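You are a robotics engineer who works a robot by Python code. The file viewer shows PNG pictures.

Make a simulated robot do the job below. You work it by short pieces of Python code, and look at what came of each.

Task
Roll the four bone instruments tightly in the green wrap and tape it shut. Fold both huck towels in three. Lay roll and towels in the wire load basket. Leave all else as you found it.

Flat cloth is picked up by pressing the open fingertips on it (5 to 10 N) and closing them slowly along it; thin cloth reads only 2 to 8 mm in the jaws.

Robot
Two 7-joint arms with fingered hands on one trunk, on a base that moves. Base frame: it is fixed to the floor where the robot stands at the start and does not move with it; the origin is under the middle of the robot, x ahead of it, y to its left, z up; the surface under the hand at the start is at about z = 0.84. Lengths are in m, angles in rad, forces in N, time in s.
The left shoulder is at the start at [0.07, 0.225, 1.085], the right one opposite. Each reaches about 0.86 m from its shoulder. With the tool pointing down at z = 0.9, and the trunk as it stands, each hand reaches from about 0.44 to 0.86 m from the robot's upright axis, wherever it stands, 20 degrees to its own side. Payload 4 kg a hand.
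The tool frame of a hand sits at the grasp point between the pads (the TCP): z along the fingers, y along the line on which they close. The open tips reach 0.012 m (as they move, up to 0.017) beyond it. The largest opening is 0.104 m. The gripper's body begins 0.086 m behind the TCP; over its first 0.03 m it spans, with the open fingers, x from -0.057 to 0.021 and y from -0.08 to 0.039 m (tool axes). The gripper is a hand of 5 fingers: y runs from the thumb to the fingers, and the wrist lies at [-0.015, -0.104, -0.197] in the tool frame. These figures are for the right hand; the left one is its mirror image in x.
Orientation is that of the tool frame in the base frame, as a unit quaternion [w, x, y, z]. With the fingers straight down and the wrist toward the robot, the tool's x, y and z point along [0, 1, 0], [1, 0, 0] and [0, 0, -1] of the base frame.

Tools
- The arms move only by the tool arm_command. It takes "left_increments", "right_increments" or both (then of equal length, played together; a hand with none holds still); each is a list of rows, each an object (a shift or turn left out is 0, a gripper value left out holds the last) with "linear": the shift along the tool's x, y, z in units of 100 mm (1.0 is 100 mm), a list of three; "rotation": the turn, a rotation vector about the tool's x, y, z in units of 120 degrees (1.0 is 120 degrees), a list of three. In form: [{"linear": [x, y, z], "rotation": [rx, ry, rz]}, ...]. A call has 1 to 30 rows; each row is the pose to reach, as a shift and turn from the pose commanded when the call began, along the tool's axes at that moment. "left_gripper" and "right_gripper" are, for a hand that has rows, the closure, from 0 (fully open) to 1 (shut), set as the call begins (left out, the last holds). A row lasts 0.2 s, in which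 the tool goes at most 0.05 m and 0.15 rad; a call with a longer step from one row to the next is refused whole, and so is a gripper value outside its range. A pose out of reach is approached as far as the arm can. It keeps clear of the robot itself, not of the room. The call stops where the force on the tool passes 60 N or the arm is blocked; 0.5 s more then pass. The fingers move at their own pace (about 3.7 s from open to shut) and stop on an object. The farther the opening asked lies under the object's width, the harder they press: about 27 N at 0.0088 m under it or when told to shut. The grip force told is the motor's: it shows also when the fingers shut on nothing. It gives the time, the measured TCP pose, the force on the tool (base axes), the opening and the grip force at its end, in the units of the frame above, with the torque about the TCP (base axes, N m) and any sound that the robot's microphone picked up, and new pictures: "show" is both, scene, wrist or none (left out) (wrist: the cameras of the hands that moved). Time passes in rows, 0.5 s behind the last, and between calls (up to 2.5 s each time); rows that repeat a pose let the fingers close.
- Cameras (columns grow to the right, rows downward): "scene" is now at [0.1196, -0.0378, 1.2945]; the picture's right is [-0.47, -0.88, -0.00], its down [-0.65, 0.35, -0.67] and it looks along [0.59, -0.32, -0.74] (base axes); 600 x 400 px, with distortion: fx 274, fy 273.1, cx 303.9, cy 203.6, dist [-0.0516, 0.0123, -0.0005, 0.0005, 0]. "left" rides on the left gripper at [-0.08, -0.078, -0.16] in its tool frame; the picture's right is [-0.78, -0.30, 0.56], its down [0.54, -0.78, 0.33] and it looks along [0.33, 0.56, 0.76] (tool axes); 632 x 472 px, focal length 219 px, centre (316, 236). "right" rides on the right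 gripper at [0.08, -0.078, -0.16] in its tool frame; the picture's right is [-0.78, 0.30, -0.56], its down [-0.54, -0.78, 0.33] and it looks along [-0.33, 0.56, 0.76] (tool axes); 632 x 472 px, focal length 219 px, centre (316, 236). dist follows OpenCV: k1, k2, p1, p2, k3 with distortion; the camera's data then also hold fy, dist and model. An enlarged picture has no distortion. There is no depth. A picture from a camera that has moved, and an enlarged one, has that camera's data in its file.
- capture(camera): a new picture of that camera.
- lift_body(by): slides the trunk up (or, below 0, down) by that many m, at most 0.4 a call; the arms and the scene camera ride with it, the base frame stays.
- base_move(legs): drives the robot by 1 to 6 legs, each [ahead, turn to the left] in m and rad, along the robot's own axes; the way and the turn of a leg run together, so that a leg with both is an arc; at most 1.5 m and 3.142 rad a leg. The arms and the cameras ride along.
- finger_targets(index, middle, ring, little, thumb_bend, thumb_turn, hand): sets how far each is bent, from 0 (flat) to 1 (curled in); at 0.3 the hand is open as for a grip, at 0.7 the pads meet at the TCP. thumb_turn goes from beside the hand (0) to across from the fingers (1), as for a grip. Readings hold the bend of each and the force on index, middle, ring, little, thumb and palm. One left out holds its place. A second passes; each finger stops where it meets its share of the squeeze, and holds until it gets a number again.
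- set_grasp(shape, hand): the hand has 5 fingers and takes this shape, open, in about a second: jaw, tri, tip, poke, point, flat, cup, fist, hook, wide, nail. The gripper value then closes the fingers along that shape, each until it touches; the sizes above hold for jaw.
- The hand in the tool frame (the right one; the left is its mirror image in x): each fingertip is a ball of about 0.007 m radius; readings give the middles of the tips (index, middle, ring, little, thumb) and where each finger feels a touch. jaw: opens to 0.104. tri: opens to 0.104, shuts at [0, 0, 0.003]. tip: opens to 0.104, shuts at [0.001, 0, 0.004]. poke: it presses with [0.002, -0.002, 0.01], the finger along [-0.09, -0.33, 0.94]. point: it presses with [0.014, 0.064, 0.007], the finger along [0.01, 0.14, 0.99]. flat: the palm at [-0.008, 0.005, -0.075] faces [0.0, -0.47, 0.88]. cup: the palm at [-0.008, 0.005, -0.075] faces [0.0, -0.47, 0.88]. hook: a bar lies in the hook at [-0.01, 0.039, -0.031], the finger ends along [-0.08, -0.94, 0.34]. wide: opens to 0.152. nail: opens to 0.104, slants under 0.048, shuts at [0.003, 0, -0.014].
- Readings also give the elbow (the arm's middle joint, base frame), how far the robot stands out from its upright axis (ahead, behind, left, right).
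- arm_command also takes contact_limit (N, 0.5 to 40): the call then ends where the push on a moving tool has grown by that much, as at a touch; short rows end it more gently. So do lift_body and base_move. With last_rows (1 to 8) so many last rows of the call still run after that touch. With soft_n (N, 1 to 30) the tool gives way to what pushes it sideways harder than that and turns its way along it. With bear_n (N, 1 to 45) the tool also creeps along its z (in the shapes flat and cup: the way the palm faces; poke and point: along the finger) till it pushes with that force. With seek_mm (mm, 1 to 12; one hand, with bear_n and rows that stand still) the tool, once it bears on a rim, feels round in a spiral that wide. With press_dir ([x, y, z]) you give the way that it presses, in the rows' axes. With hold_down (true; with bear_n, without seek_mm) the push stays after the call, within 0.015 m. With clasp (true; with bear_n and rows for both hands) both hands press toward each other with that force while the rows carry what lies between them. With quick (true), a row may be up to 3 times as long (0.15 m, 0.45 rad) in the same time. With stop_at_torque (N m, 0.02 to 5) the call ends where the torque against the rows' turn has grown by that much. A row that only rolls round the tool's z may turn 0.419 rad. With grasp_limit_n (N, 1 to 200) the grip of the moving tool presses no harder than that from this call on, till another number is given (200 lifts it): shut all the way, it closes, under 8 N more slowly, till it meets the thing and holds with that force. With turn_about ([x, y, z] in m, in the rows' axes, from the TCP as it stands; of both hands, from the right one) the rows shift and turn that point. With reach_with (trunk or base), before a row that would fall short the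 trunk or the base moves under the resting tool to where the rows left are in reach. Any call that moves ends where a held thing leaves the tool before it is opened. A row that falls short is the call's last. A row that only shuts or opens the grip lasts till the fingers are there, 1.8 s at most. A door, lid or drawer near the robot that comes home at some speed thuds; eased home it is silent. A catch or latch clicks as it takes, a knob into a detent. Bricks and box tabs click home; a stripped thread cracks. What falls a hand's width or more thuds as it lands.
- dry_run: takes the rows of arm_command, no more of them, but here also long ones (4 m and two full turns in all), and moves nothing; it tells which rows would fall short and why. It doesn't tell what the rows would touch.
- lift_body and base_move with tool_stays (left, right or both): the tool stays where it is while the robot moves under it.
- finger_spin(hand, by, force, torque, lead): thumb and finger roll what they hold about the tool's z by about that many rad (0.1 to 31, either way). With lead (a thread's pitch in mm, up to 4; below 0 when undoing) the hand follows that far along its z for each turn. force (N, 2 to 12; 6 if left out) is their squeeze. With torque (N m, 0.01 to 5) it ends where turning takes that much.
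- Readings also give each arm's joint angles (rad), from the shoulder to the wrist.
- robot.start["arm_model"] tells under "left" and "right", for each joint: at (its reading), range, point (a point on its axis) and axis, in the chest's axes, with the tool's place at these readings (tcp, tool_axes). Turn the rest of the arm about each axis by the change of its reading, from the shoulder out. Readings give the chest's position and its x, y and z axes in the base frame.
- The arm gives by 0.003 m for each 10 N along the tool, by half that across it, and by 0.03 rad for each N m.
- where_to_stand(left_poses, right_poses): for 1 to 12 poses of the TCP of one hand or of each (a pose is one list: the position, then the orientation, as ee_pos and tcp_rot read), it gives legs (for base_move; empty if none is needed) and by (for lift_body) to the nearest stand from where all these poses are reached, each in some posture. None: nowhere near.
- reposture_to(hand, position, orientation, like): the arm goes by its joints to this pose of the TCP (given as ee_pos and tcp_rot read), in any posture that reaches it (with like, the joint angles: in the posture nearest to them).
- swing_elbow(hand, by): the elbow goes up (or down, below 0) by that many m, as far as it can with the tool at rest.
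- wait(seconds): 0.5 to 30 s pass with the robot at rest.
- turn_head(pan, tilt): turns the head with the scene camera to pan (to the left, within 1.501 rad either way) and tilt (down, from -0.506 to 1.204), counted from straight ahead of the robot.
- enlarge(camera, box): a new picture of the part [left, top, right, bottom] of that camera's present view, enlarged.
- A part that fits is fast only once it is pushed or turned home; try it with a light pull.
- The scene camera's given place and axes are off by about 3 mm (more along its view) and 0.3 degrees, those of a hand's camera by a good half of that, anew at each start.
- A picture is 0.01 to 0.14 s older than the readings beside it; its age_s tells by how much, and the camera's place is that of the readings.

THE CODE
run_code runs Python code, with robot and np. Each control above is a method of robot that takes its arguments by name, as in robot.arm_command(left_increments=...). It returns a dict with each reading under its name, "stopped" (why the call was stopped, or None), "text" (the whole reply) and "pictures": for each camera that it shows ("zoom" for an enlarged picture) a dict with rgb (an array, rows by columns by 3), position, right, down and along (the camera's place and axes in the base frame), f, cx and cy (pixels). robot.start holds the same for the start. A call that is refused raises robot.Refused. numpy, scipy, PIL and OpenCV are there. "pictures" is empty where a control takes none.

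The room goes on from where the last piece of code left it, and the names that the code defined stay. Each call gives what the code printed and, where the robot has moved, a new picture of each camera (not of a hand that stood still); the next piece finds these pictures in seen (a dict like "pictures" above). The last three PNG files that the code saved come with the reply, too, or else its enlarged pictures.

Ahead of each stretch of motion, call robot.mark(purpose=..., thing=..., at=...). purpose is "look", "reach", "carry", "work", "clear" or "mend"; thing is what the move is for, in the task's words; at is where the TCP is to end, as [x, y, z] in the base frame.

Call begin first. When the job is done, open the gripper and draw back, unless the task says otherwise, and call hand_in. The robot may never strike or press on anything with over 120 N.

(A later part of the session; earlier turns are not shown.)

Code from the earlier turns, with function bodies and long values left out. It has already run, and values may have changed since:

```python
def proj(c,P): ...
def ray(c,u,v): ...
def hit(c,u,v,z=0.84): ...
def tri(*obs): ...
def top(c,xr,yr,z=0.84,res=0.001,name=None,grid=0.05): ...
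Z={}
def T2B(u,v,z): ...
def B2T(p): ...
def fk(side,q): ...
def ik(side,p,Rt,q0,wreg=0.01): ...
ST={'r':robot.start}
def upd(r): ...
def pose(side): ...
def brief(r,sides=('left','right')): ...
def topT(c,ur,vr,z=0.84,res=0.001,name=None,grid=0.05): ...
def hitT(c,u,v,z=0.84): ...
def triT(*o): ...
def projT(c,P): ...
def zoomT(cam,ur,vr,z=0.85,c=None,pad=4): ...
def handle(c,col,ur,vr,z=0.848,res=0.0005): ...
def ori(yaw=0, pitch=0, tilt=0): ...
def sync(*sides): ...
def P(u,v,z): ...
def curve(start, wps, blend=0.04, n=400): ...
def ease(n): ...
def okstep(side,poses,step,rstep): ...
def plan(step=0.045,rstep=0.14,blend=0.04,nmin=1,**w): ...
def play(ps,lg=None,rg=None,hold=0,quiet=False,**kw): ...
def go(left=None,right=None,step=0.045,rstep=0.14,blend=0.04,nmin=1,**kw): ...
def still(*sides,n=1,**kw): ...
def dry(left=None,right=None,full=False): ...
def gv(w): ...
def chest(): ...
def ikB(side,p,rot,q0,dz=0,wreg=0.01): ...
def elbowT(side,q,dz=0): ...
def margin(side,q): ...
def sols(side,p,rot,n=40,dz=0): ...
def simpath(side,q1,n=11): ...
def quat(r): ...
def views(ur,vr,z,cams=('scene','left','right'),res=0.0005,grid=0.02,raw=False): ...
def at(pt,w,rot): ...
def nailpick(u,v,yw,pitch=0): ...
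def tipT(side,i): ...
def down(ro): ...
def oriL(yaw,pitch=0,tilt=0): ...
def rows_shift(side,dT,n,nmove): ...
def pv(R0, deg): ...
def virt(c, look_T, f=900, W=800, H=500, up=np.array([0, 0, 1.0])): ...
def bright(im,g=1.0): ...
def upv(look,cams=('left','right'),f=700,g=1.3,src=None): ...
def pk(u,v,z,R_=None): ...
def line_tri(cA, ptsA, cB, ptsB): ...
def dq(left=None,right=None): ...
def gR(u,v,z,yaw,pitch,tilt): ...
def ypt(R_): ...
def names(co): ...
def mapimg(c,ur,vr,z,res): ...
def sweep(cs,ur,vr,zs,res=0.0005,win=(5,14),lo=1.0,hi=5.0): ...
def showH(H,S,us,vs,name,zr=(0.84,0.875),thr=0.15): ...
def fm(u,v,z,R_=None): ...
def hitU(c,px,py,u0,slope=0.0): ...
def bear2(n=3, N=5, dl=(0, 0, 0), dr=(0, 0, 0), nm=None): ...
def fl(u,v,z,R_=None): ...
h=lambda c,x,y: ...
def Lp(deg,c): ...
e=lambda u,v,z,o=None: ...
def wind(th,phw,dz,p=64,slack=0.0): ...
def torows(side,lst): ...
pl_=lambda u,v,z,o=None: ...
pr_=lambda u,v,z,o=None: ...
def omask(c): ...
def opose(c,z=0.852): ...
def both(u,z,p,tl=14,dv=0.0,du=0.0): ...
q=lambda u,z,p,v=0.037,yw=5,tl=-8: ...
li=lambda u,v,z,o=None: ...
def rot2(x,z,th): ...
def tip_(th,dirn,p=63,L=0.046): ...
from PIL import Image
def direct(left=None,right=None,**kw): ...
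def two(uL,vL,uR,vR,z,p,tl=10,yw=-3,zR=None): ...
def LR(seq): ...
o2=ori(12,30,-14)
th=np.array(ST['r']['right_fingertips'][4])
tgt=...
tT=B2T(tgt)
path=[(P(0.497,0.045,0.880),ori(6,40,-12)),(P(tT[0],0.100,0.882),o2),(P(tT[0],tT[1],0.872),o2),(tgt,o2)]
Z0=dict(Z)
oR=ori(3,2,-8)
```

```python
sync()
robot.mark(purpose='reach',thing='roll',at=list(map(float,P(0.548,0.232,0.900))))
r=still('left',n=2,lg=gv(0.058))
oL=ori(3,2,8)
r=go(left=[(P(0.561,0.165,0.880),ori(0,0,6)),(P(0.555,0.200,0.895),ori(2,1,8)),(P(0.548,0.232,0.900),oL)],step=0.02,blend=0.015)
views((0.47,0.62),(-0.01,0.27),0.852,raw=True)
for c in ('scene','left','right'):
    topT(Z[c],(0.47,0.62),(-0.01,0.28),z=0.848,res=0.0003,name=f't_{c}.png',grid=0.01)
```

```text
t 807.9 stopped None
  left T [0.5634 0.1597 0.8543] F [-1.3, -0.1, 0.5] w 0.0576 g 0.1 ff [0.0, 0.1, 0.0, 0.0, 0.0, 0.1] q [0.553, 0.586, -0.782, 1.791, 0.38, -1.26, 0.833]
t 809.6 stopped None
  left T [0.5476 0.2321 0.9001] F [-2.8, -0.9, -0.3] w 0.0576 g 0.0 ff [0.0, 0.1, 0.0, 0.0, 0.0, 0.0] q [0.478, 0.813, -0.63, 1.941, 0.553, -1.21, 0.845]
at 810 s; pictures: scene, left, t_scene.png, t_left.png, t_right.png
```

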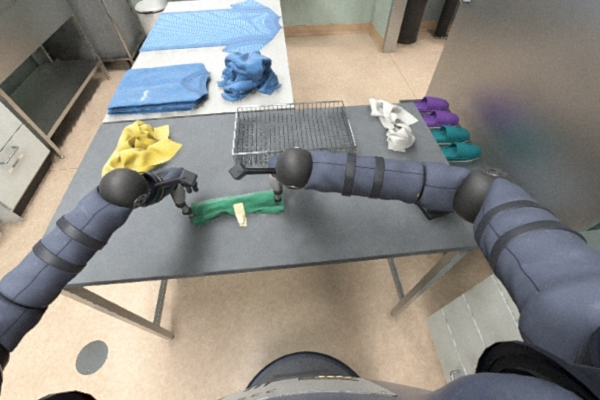

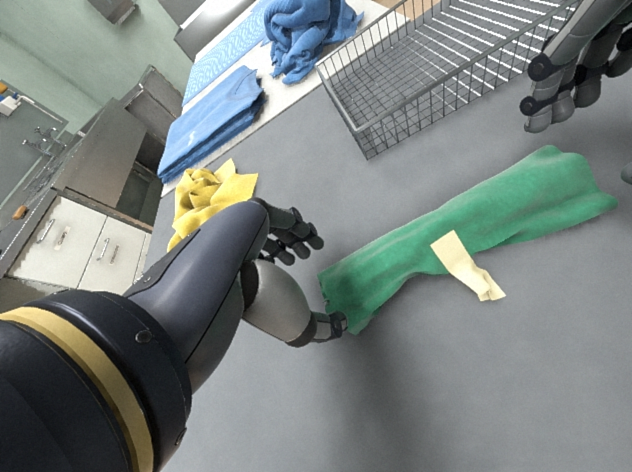

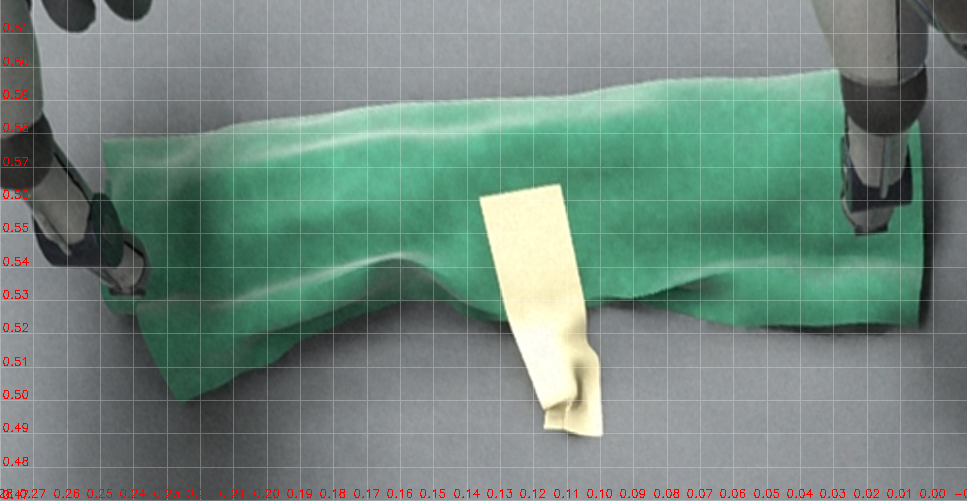

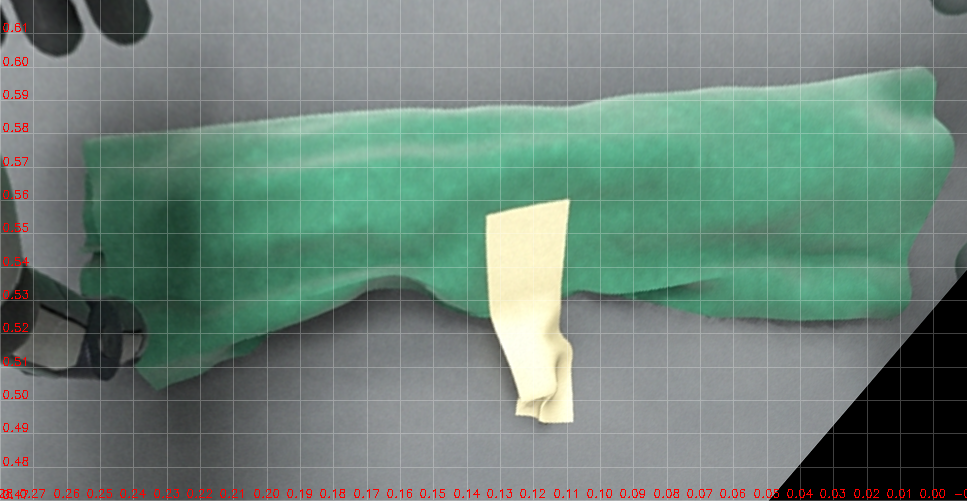

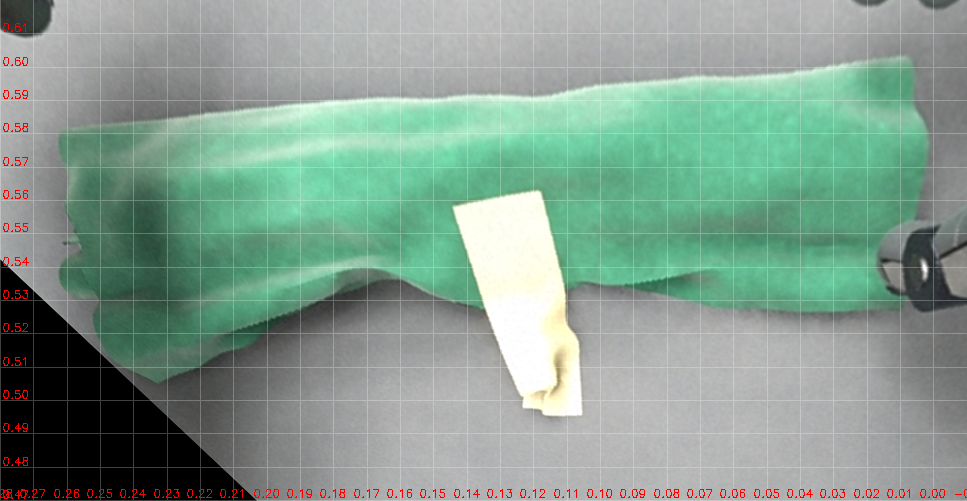

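```python
sync()
oL=ori(4,2,8); oR=ori(1,2,-8)
robot.mark(purpose='reach',thing='roll',at=list(map(float,P(0.574,0.021,0.853))))
r=go(left=[(P(0.555,0.234,0.880),oL),(P(0.5555,0.234,0.8535),oL)],right=[(P(0.574,0.021,0.880),oR),(P(0.574,0.021,0.8535),oR)],step=0.012,blend=0.01,lg=gv(0.054),rg=gv(0.054))
r=still('left','right',n=3,bear_n=6); sync()
for s_ in ('left','right'): print([np.round(tipT(s_,i),4) for i in (0,1,4)])
views((0.47,0.62),(-0.01,0.27),0.852,raw=True)
```

```text
t 811.2 stopped None
  left T [0.5555 0.2339 0.8539] F [-4.9, -0.2, 1.7] w 0.0536 g 0.0 ff [0.0, 0.0, 0.0, 0.0, 0.0, 0.1] q [0.431, 0.768, -0.654, 1.836, 0.482, -1.108, 0.841]
  right T [0.5737 0.0205 0.8534] F [-0.6, -0.3, 2.1] w 0.0528 g 0.0 ff [0.0, 0.0, 0.0, 0.0, 0.3, 0.0] q [1.051, 0.319, -1.487, 1.564, 0.435, -1.173, 1.426]
t 812.0 stopped None
  left T [0.5557 0.2341 0.8536] F [-4.2, -0.4, 6.7] w 0.0536 g 0.1 ff [0.1, 0.1, 0.0, 0.1, 0.1, 0.0] q [0.431, 0.766, -0.656, 1.831, 0.482, -1.107, 0.84]
  right T [0.5744 0.0216 0.8532] F [-1.2, -0.7, 6.2] w 0.0536 g 0.0 ff [0.0, 0.0, 0.0, 0.0, 3.6, 0.1] q [1.049, 0.312, -1.484, 1.555, 0.435, -1.178, 1.429]
[array([0.5902, 0.2305, 0.8521]), array([0.589 , 0.2471, 0.8486]), array([0.5212, 0.2312, 0.8497])]
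[array([0.6077, 0.0288, 0.8508]), array([0.6087, 0.0113, 0.8491]), array([0.5393, 0.0205, 0.8491])]
at 812 s; pictures: scene, right, left, v_scene.png, v_left.png, v_right.png
```

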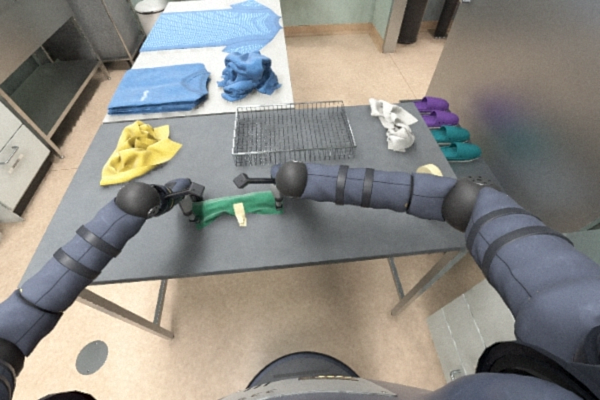

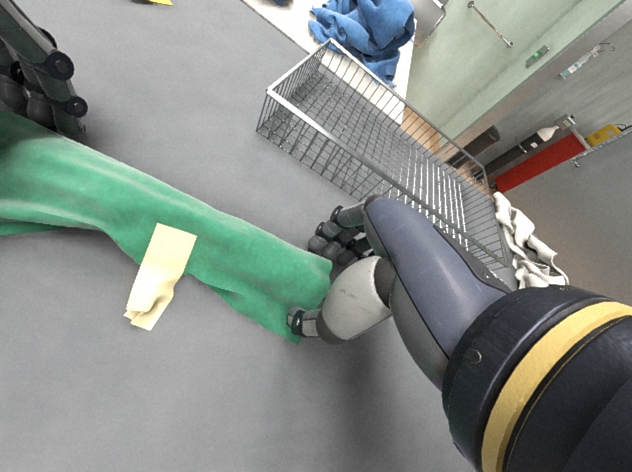

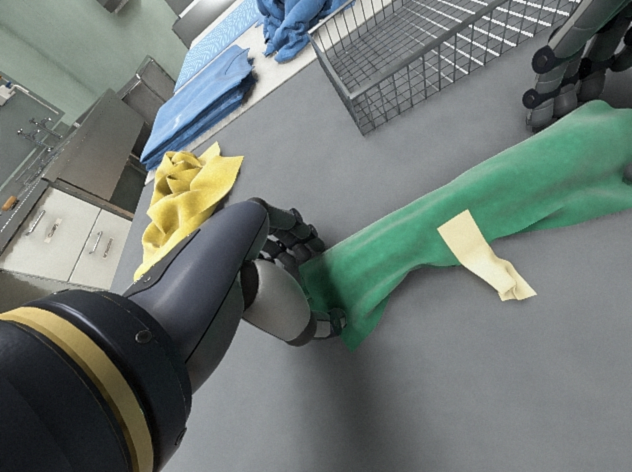

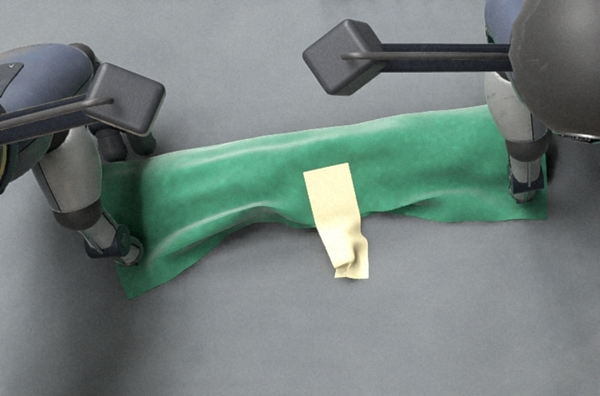

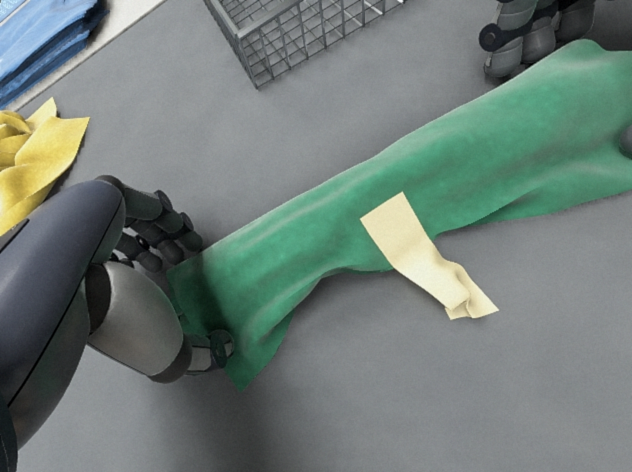

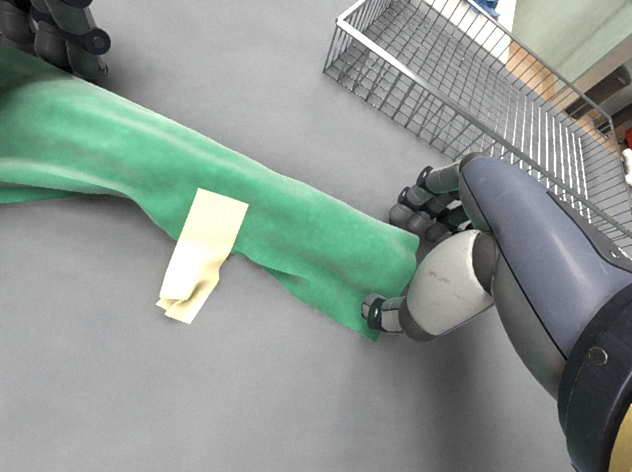

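```python
sync()
pl,pr=B2T(pose('left')[0]),B2T(pose('right')[0])
robot.mark(purpose='work',thing='roll',at=list(map(float,P(*pr))))
Lr=[(P(pl[0],pl[1]-0.0004*min(k,10),pl[2]),oL) for k in range(1,17)]
Rr=[(P(pr[0],pr[1]+0.0001*min(k,10),pr[2]),oR) for k in range(1,17)]
r=direct(left=Lr,right=Rr,bear_n=5,lg=1.0,rg=1.0,grasp_limit_n=7); sync()
r=still('left','right',n=3,lg=1.0,rg=1.0,grasp_limit_n=20); sync()
for s_ in ('left','right'): print([np.round(tipT(s_,i),4) for i in (0,1,4)])
views((0.47,0.62),(-0.01,0.27),0.852,raw=True)
```

```text
t 815.4 stopped None
  left T [0.5557 0.2302 0.8543] F [-1.4, -1.2, 5.6] w 0.0 g 7.3 ff [0.0, 2.8, 0.0, 0.0, 0.0, 0.0] q [0.429, 0.761, -0.658, 1.838, 0.469, -1.1, 0.841]
  right T [0.5739 0.0229 0.8529] F [-0.9, -0.7, 5.3] w 0.0 g 7.3 ff [0.0, 0.3, 0.0, 0.1, 0.1, 0.0] q [1.047, 0.311, -1.484, 1.553, 0.429, -1.178, 1.431]
t 816.4 stopped None
  left T [0.5558 0.2305 0.8544] F [-1.7, -0.7, 3.4] w 0.0 g 20.2 ff [0.0, 1.7, 0.1, 0.1, 0.0, 0.0] q [0.429, 0.763, -0.656, 1.838, 0.471, -1.103, 0.84]
  right T [0.5744 0.0223 0.852 ] F [-0.7, -1.2, 4.0] w 0.0 g 19.8 ff [0.0, 0.0, 0.0, 0.0, 0.1, 0.0] q [1.045, 0.311, -1.484, 1.553, 0.428, -1.178, 1.433]
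[array([0.5604, 0.223 , 0.8504]), array([0.5597, 0.2391, 0.8486]), array([0.5457, 0.2295, 0.8503])]
[array([0.581 , 0.032 , 0.8482]), array([0.5748, 0.0125, 0.8488]), array([0.5707, 0.0215, 0.8499])]
at 817 s; pictures: scene, right, left, v_scene.png, v_left.png, v_right.png
```

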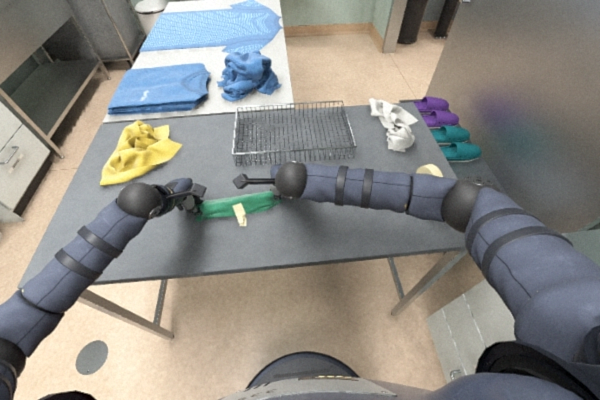

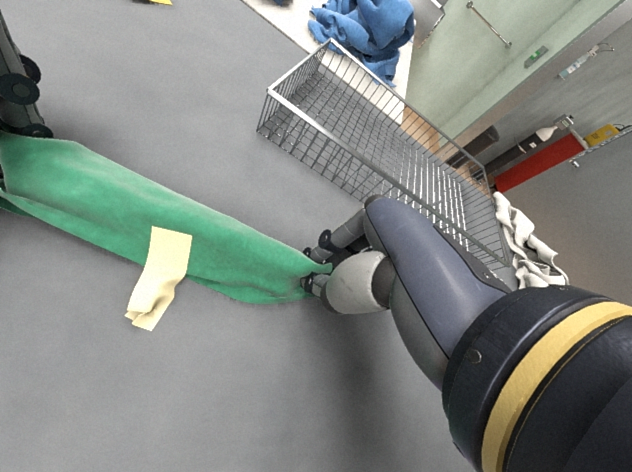

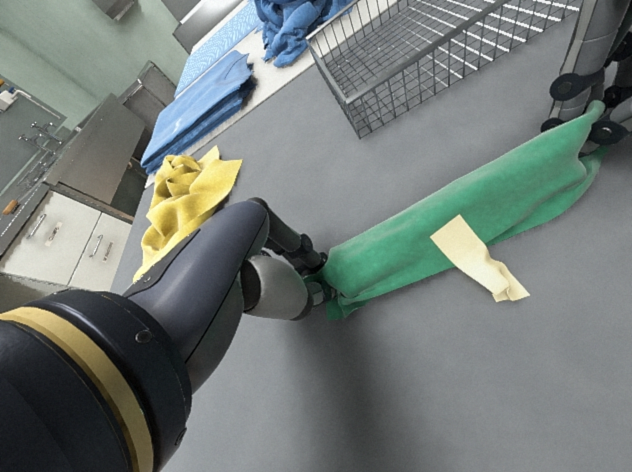

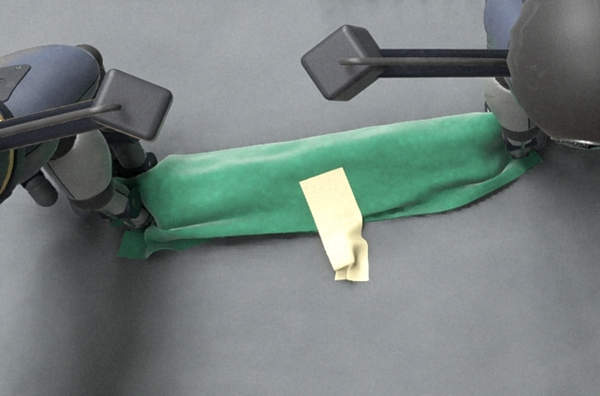

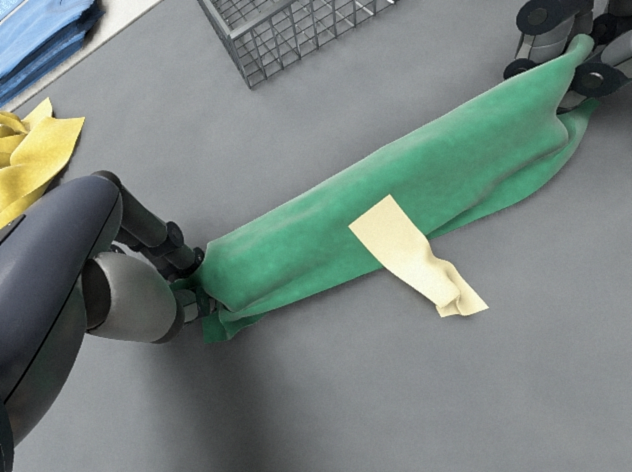

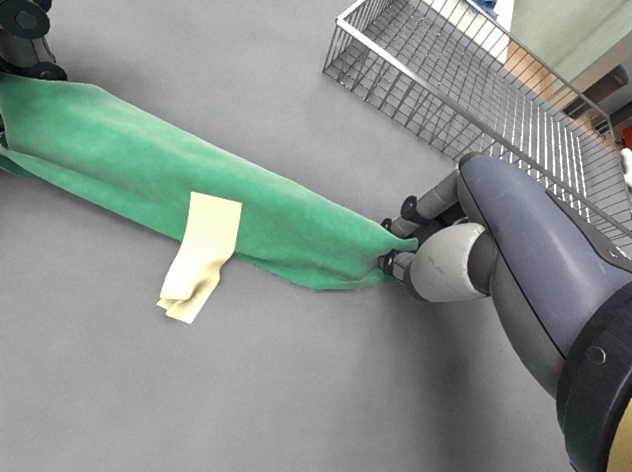

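```python
sync()
pl,pr=B2T(pose('left')[0]),B2T(pose('right')[0]); print(pl,pr)
def ends(du,dz,p=2,dv=0.0):
    return (P(pl[0]+du,pl[1]+dv,0.8535+dz),ori(4,p,8)),(P(pr[0]+du,pr[1]-dv,0.8535+dz),ori(1,p,-8))
robot.mark(purpose='work',thing='roll',at=list(map(float,ends(-0.004,0.018)[1][0])))
r=go(**LR([ends(-0.004,0.018,8)]),step=0.004,rstep=0.05,grasp_limit_n=20)
views((0.47,0.62),(-0.01,0.27),0.856,raw=True)
```

```text
[0.5558 0.2305 0.8544] [0.5744 0.0223 0.852 ]
t 818.9 stopped None
  left T [0.5518 0.2296 0.8685] F [-4.4, -1.4, 0.0] w 0.0 g 19.7 ff [0.0, 0.1, 0.1, 0.0, 0.0, 0.1] q [0.37, 0.785, -0.63, 1.923, 0.37, -1.072, 0.902]
  right T [0.5705 0.0229 0.8699] F [-0.7, -0.1, -3.5] w 0.0 g 19.9 ff [0.1, 0.0, 0.0, 0.0, 0.0, 0.1] q [1.04, 0.333, -1.492, 1.649, 0.311, -1.223, 1.485]
at 820 s; pictures: scene, right, left, v_scene.png, v_left.png, v_right.png
```

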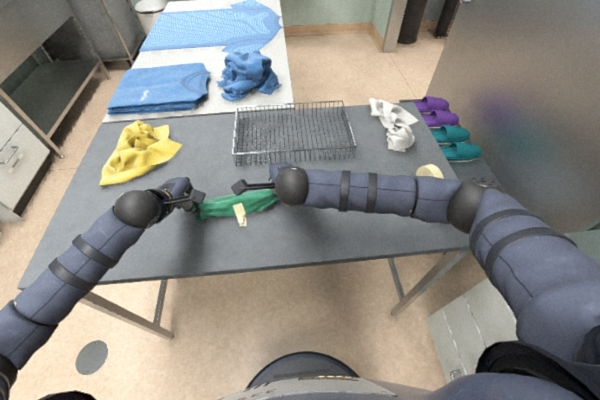

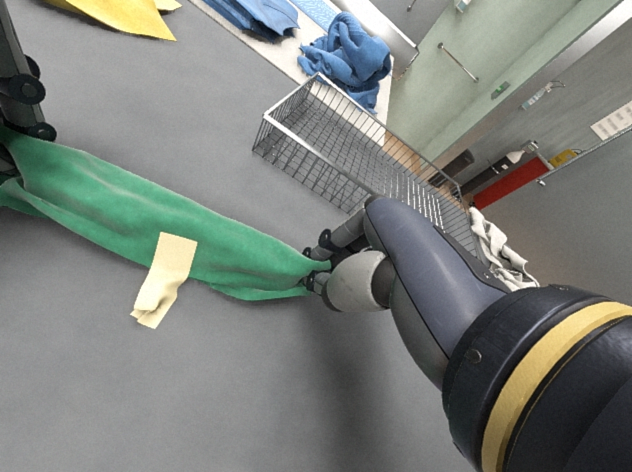

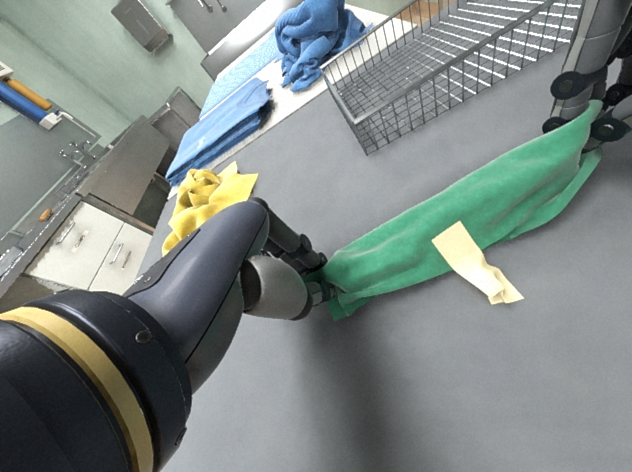

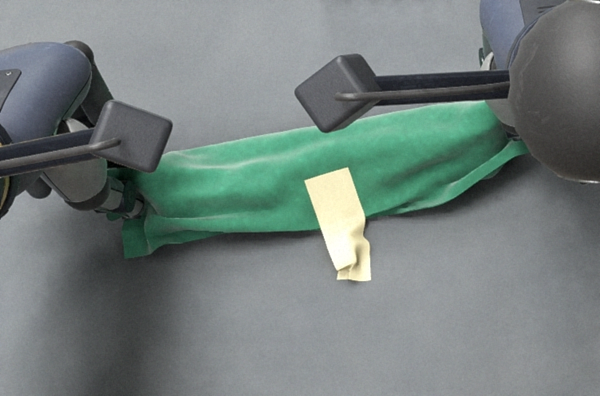

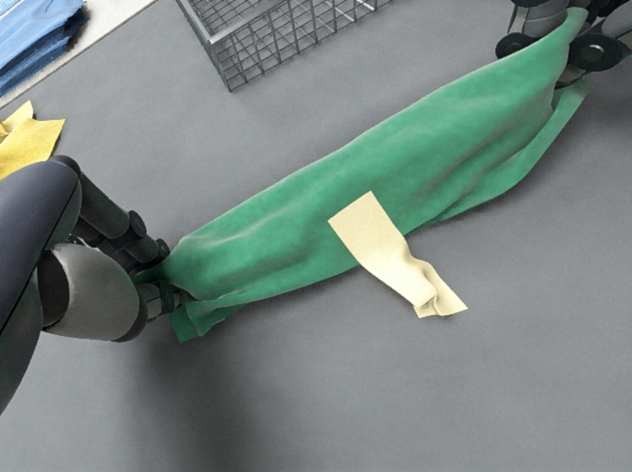

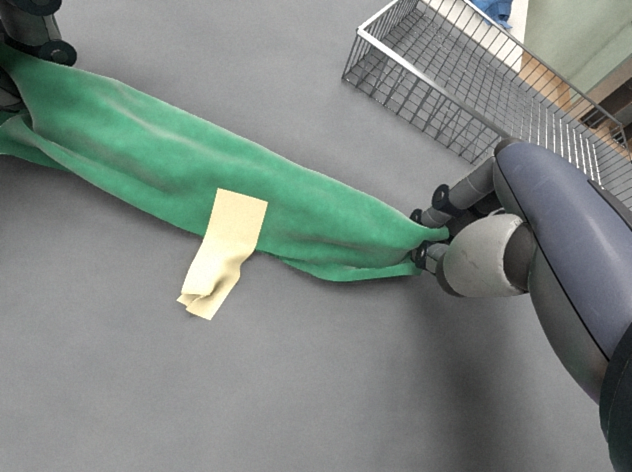

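```python
print('endR',triT((Z['left'],371,190),(Z['right'],268,202)),'endL',triT((Z['left'],328,219),(Z['right'],217,188)))
sync()
r=go(**LR([ends(-0.006,0.030,12,0.002)]),step=0.004,rstep=0.05,grasp_limit_n=20)
print(ST['r'].get('left_mean force'),ST['r'].get('right_mean force'))
views((0.47,0.62),(-0.01,0.27),0.86,raw=True)
```

```text
endR (array([0.5501, 0.1145, 0.8692]), array([0.0014, 0.0014])) endL (array([0.5442, 0.1376, 0.8697]), array([0.0011, 0.0011]))
t 821.1 stopped None
  left T [0.5501 0.232  0.8835] F [-1.2, -1.2, 1.0] w 0.0 g 19.4 ff [0.0, 0.1, 0.0, 0.1, 0.0, 0.0] q [0.33, 0.812, -0.604, 1.981, 0.305, -1.033, 0.93]
  right T [0.5689 0.0202 0.8834] F [-1.2, 3.3, -3.0] w 0.0 g 19.9 ff [0.1, 0.1, 0.0, 0.1, 0.0, 0.0] q [1.028, 0.361, -1.496, 1.716, 0.213, -1.243, 1.527]
None None
at 821 s; pictures: scene, right, left, v_scene.png, v_left.png, v_right.png
```

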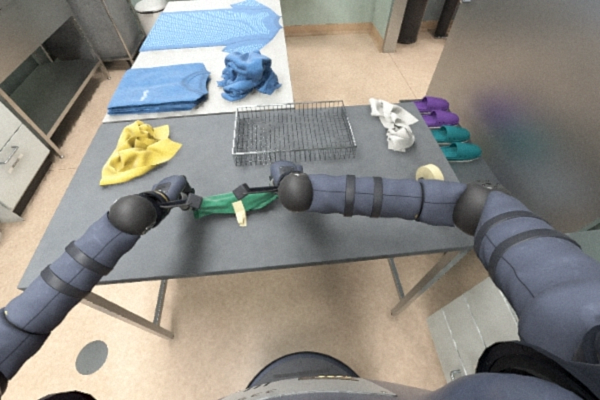

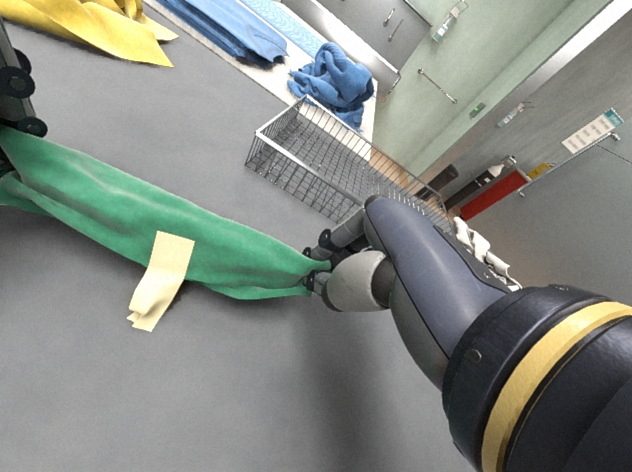

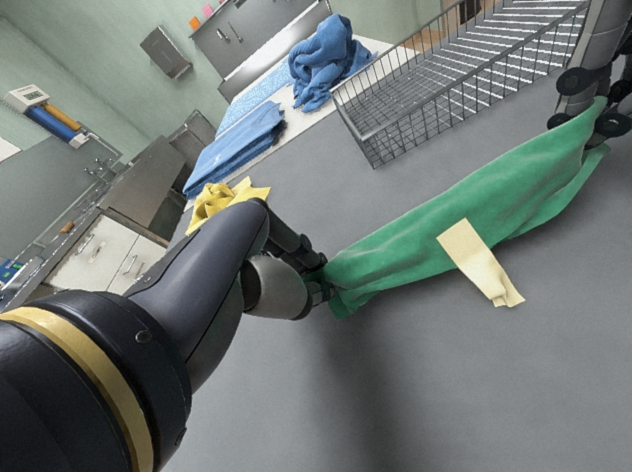

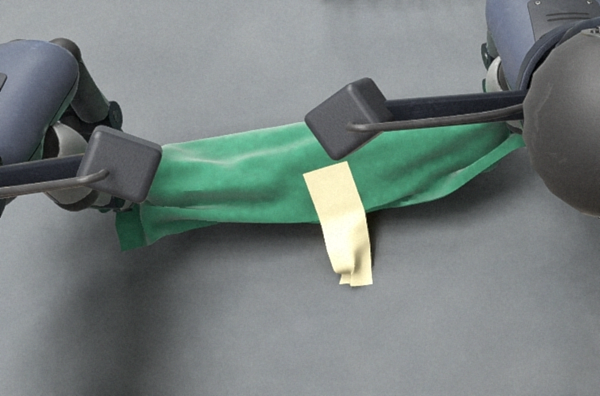

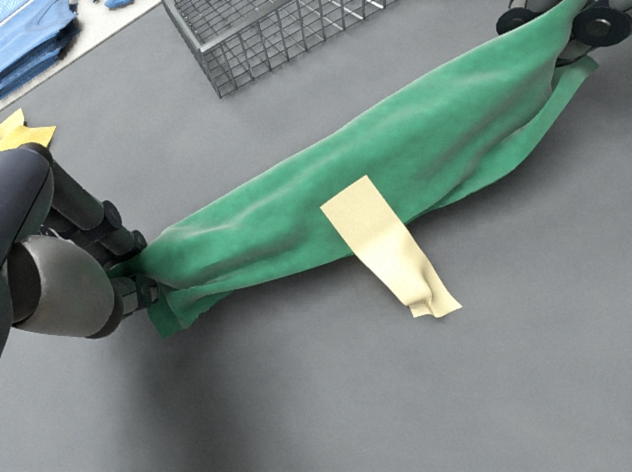

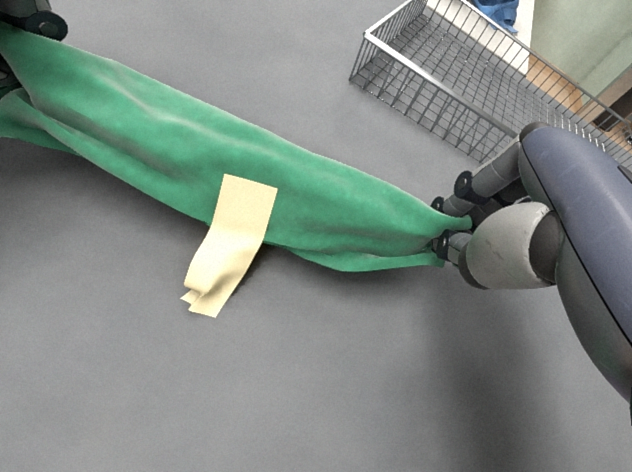

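```python
for n_,a,b in (('tipR',(462,307),(215,317)),('tipL',(414,318),(180,298)),('rootR',(405,224),(264,242)),('rootL',(354,254),(212,224)),('endR',(366,175),(278,189)),('endL',(320,207),(224,174))):
    print(n_,triT((Z['left'],*a),(Z['right'],*b)))
views((0.48,0.56),(0.085,0.15),0.852,raw=True)
```

```text
tipR (array([0.4957, 0.1065, 0.8406]), array([0.0013, 0.0013]))
tipL (array([0.4973, 0.1243, 0.8411]), array([0.0014, 0.0014]))
rootR (array([0.5305, 0.1069, 0.8588]), array([0.0014, 0.0014]))
rootL (array([0.5272, 0.132 , 0.8581]), array([0.0021, 0.0021]))
endR (array([0.5473, 0.1132, 0.8827]), array([0.0016, 0.0016]))
endL (array([0.542 , 0.1366, 0.8818]), array([0.0014, 0.0014]))
at 821 s; pictures: v_scene.png, v_left.png, v_right.png
```

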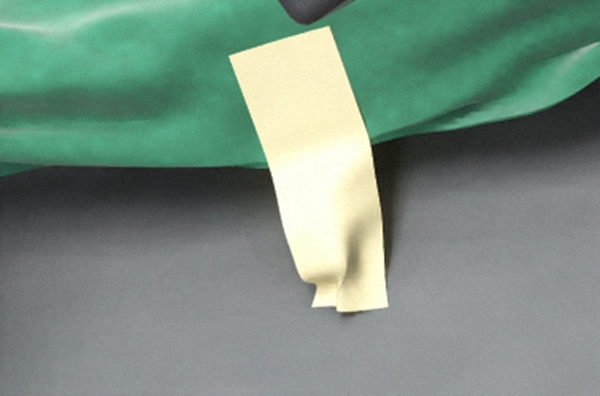

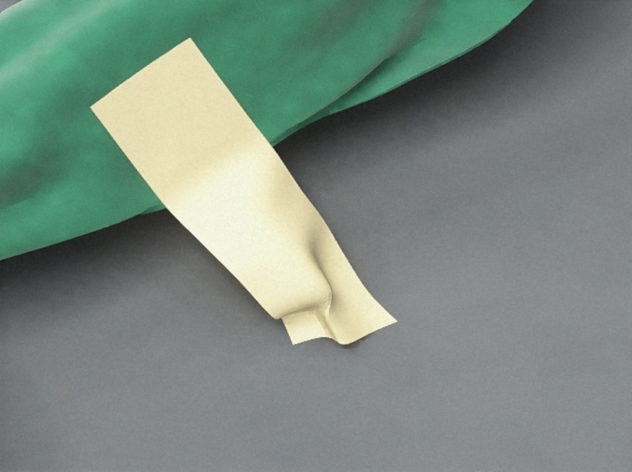

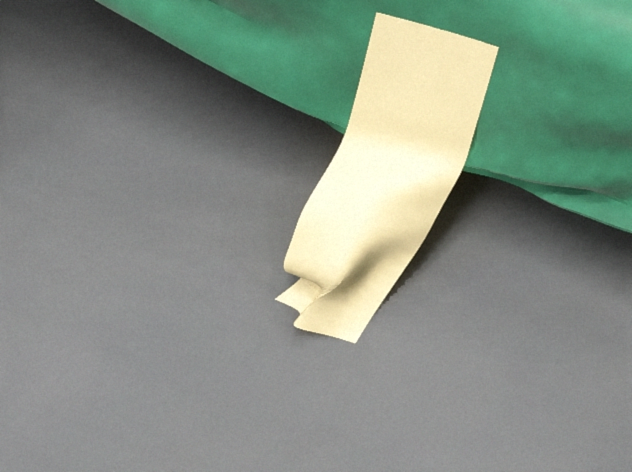

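```python
sync()
def arc(a,R=0.0335):
    a=np.radians(a); return (-0.006+(0.499+R*np.cos(a)-0.5305), 0.030+(0.8405+R*np.sin(a)-0.8585))
seq=[ends(*arc(a),p,0.002) for a,p in ((45,15),(60,18),(75,21),(90,24))]
robot.mark(purpose='work',thing='tape',at=list(map(float,seq[-1][1][0])))
r=go(**LR(seq),step=0.005,rstep=0.05,grasp_limit_n=20,blend=0.004)
views((0.45,0.58),(0.0,0.25),0.865,raw=True)
```

```text
t 823.6 stopped None
  left T [0.5181 0.2329 0.8994] F [-0.7, -0.9, -0.5] w 0.0 g 19.8 ff [0.0, 0.0, 0.1, 0.1, 0.1, 0.1] q [0.082, 0.845, -0.513, 2.15, -0.033, -0.916, 1.091]
  right T [0.5367 0.0199 0.8987] F [0.4, 0.6, -2.5] w 0.0 g 20.1 ff [0.0, 0.0, 0.1, 0.1, 0.0, 0.1] q [0.967, 0.391, -1.574, 1.883, -0.101, -1.368, 1.653]
at 824 s; pictures: scene, right, left, v_scene.png, v_left.png, v_right.png
```

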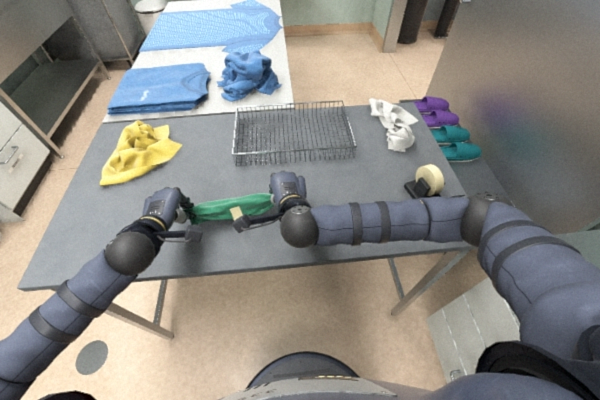

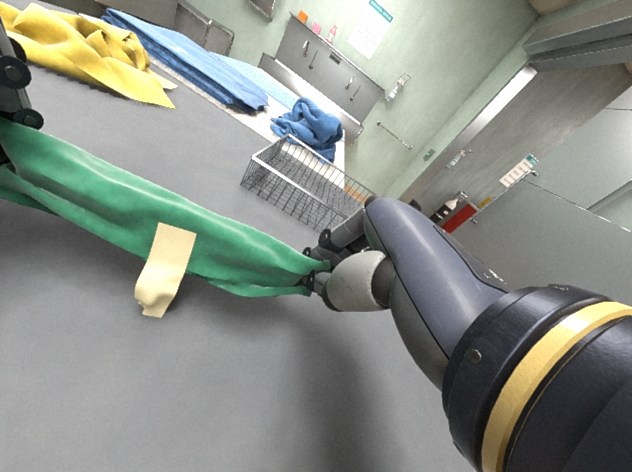

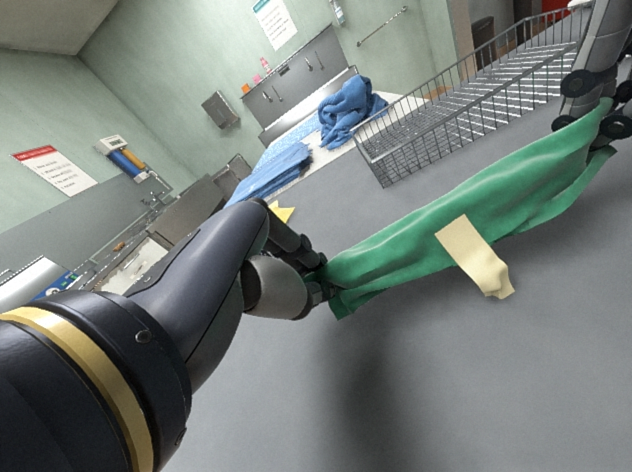

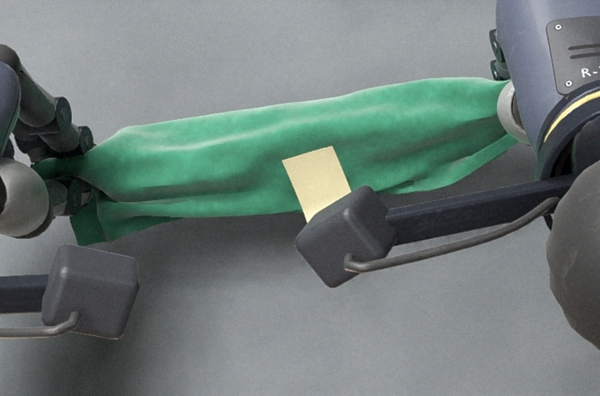

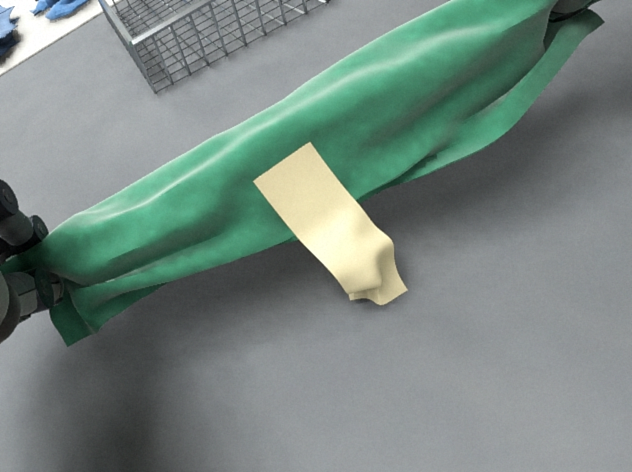

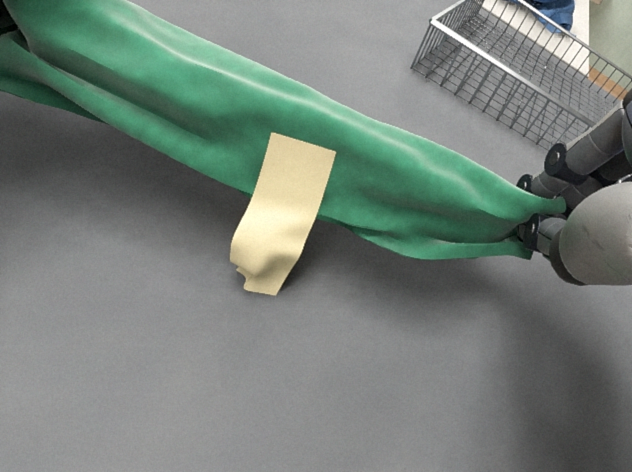

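```python
for n_,a,b in (('tipR',(408,290),(276,295)),('rootR',(359,201),(317,215)),('rootL',(297,238),(251,197)),('endR',(310,142),(336,152)),('endL',(253,181),(271,133)),('kneeR',(392,240),(300,257))):
    print(n_,triT((Z['left'],*a),(Z['right'],*b)))
views((0.47,0.53),(0.085,0.15),0.856,raw=True,cams=('left','right'))
```

```text
tipR (array([0.4853, 0.1069, 0.8408]), array([0.0014, 0.0014]))
rootR (array([0.5036, 0.1084, 0.8756]), array([0.0017, 0.0017]))
rootL (array([0.5   , 0.1329, 0.8732]), array([0.0015, 0.0015]))
endR (array([0.5166, 0.1141, 0.9001]), array([0.0016, 0.0016]))
endL (array([0.5124, 0.1376, 0.8975]), array([0.0014, 0.0014]))
kneeR (array([0.4927, 0.1055, 0.8616]), array([0.0012, 0.0012]))
at 824 s; pictures: v_left.png, v_right.png
```

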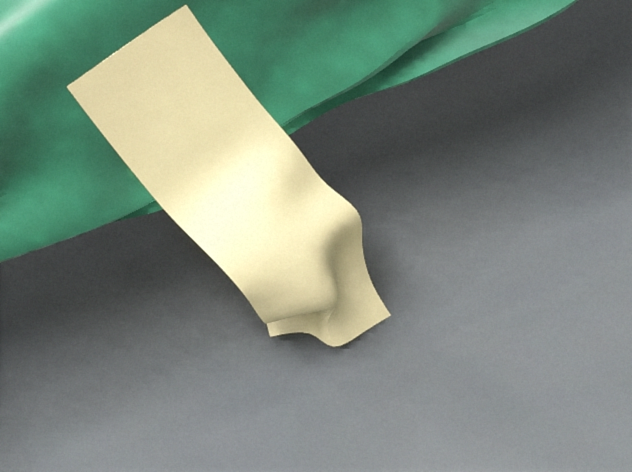

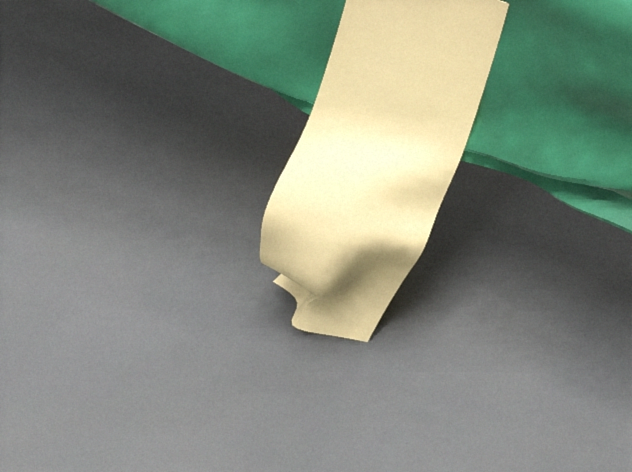

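```python
sync()
du0,dz0=arc(90); print(du0,dz0)
seq=[ends(du0-0.010,dz0-0.001,28,0.002),ends(du0-0.020,dz0-0.003,32,0.002)]
robot.mark(purpose='work',thing='tape',at=list(map(float,seq[-1][1][0])))
r=go(**LR(seq),step=0.004,rstep=0.05,grasp_limit_n=20,blend=0.004)
views((0.45,0.52),(0.075,0.16),0.858,raw=True,cams=('left','right'))
```

```text
-0.03749999999999997 0.04549999999999996
t 825.4 stopped None
  left T [0.4985 0.2323 0.8957] F [-0.2, -0.9, -0.2] w 0.0 g 19.8 ff [0.1, 0.0, 0.1, 0.0, 0.0, 0.1] q [-0.108, 0.808, -0.449, 2.178, -0.34, -0.777, 1.218]
  right T [0.5169 0.021  0.8961] F [-1.3, 0.5, -1.8] w 0.0 g 19.8 ff [0.0, 0.1, 0.0, 0.0, 0.0, 0.0] q [0.916, 0.389, -1.663, 1.92, -0.344, -1.431, 1.744]
at 826 s; pictures: scene, right, left, v_left.png, v_right.png
```

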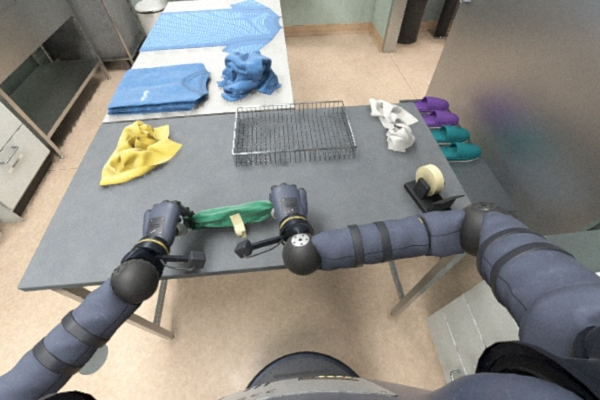

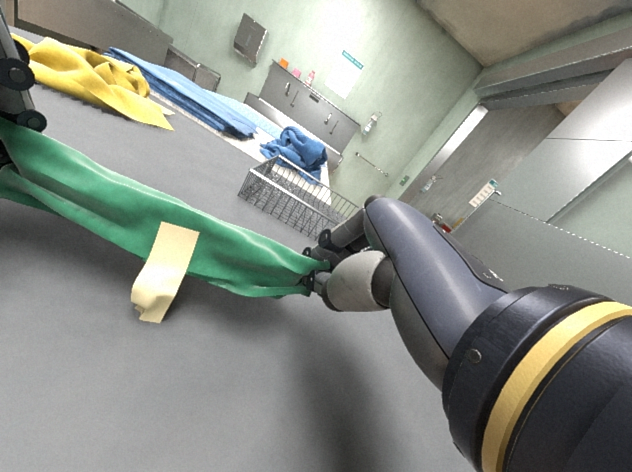

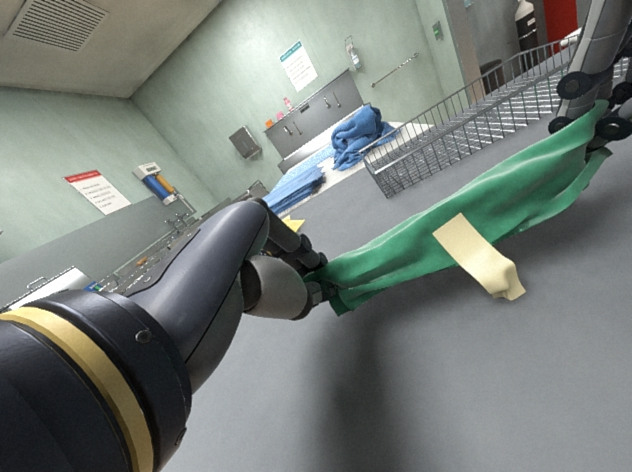

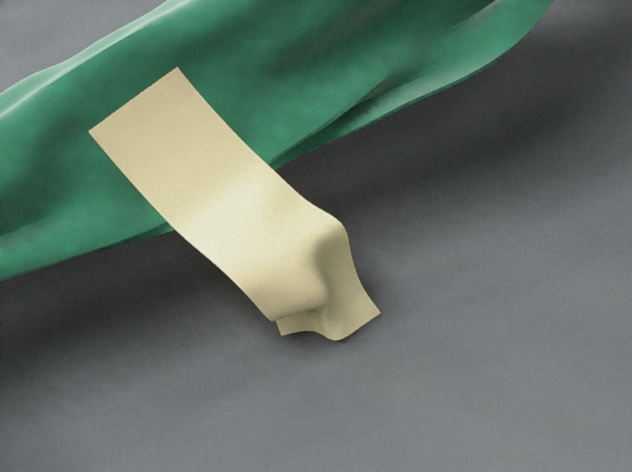

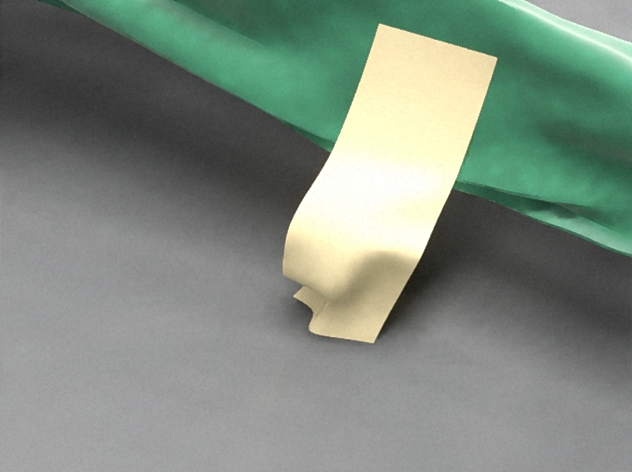

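```python
for n_,a,b in (('tipR',(381,313),(374,343)),('tipL',(282,336),(292,295)),('rootR',(273,166),(454,188)),('rootL',(168,224),(332,152)),('endR',(177,67),(497,58)),('endL',(88,132),(380,23)),('kneeR',(343,228),(416,265))):
    print(n_,triT((Z['left'],*a),(Z['right'],*b)))
```

```text
tipR (array([0.4649, 0.105 , 0.8402]), array([0.0015, 0.0015]))
tipL (array([0.4658, 0.1238, 0.8428]), array([0.0018, 0.0018]))
rootR (array([0.4843, 0.1079, 0.8707]), array([0.0012, 0.0012]))
rootL (array([0.4817, 0.1323, 0.8685]), array([0.0009, 0.0009]))
endR (array([0.4987, 0.1144, 0.8961]), array([0.0017, 0.0017]))
endL (array([0.4949, 0.1378, 0.8928]), array([0.0018, 0.0018]))
kneeR (array([0.4702, 0.105 , 0.8611]), array([0.0012, 0.0012]))
at 826 s; pictures: none, as the robot has not moved
```

```python
views((0.68,0.80),(-0.24,0.16),0.885,raw=True)
```

```text
at 826 s; pictures: v_scene.png, v_left.png, v_right.png
```

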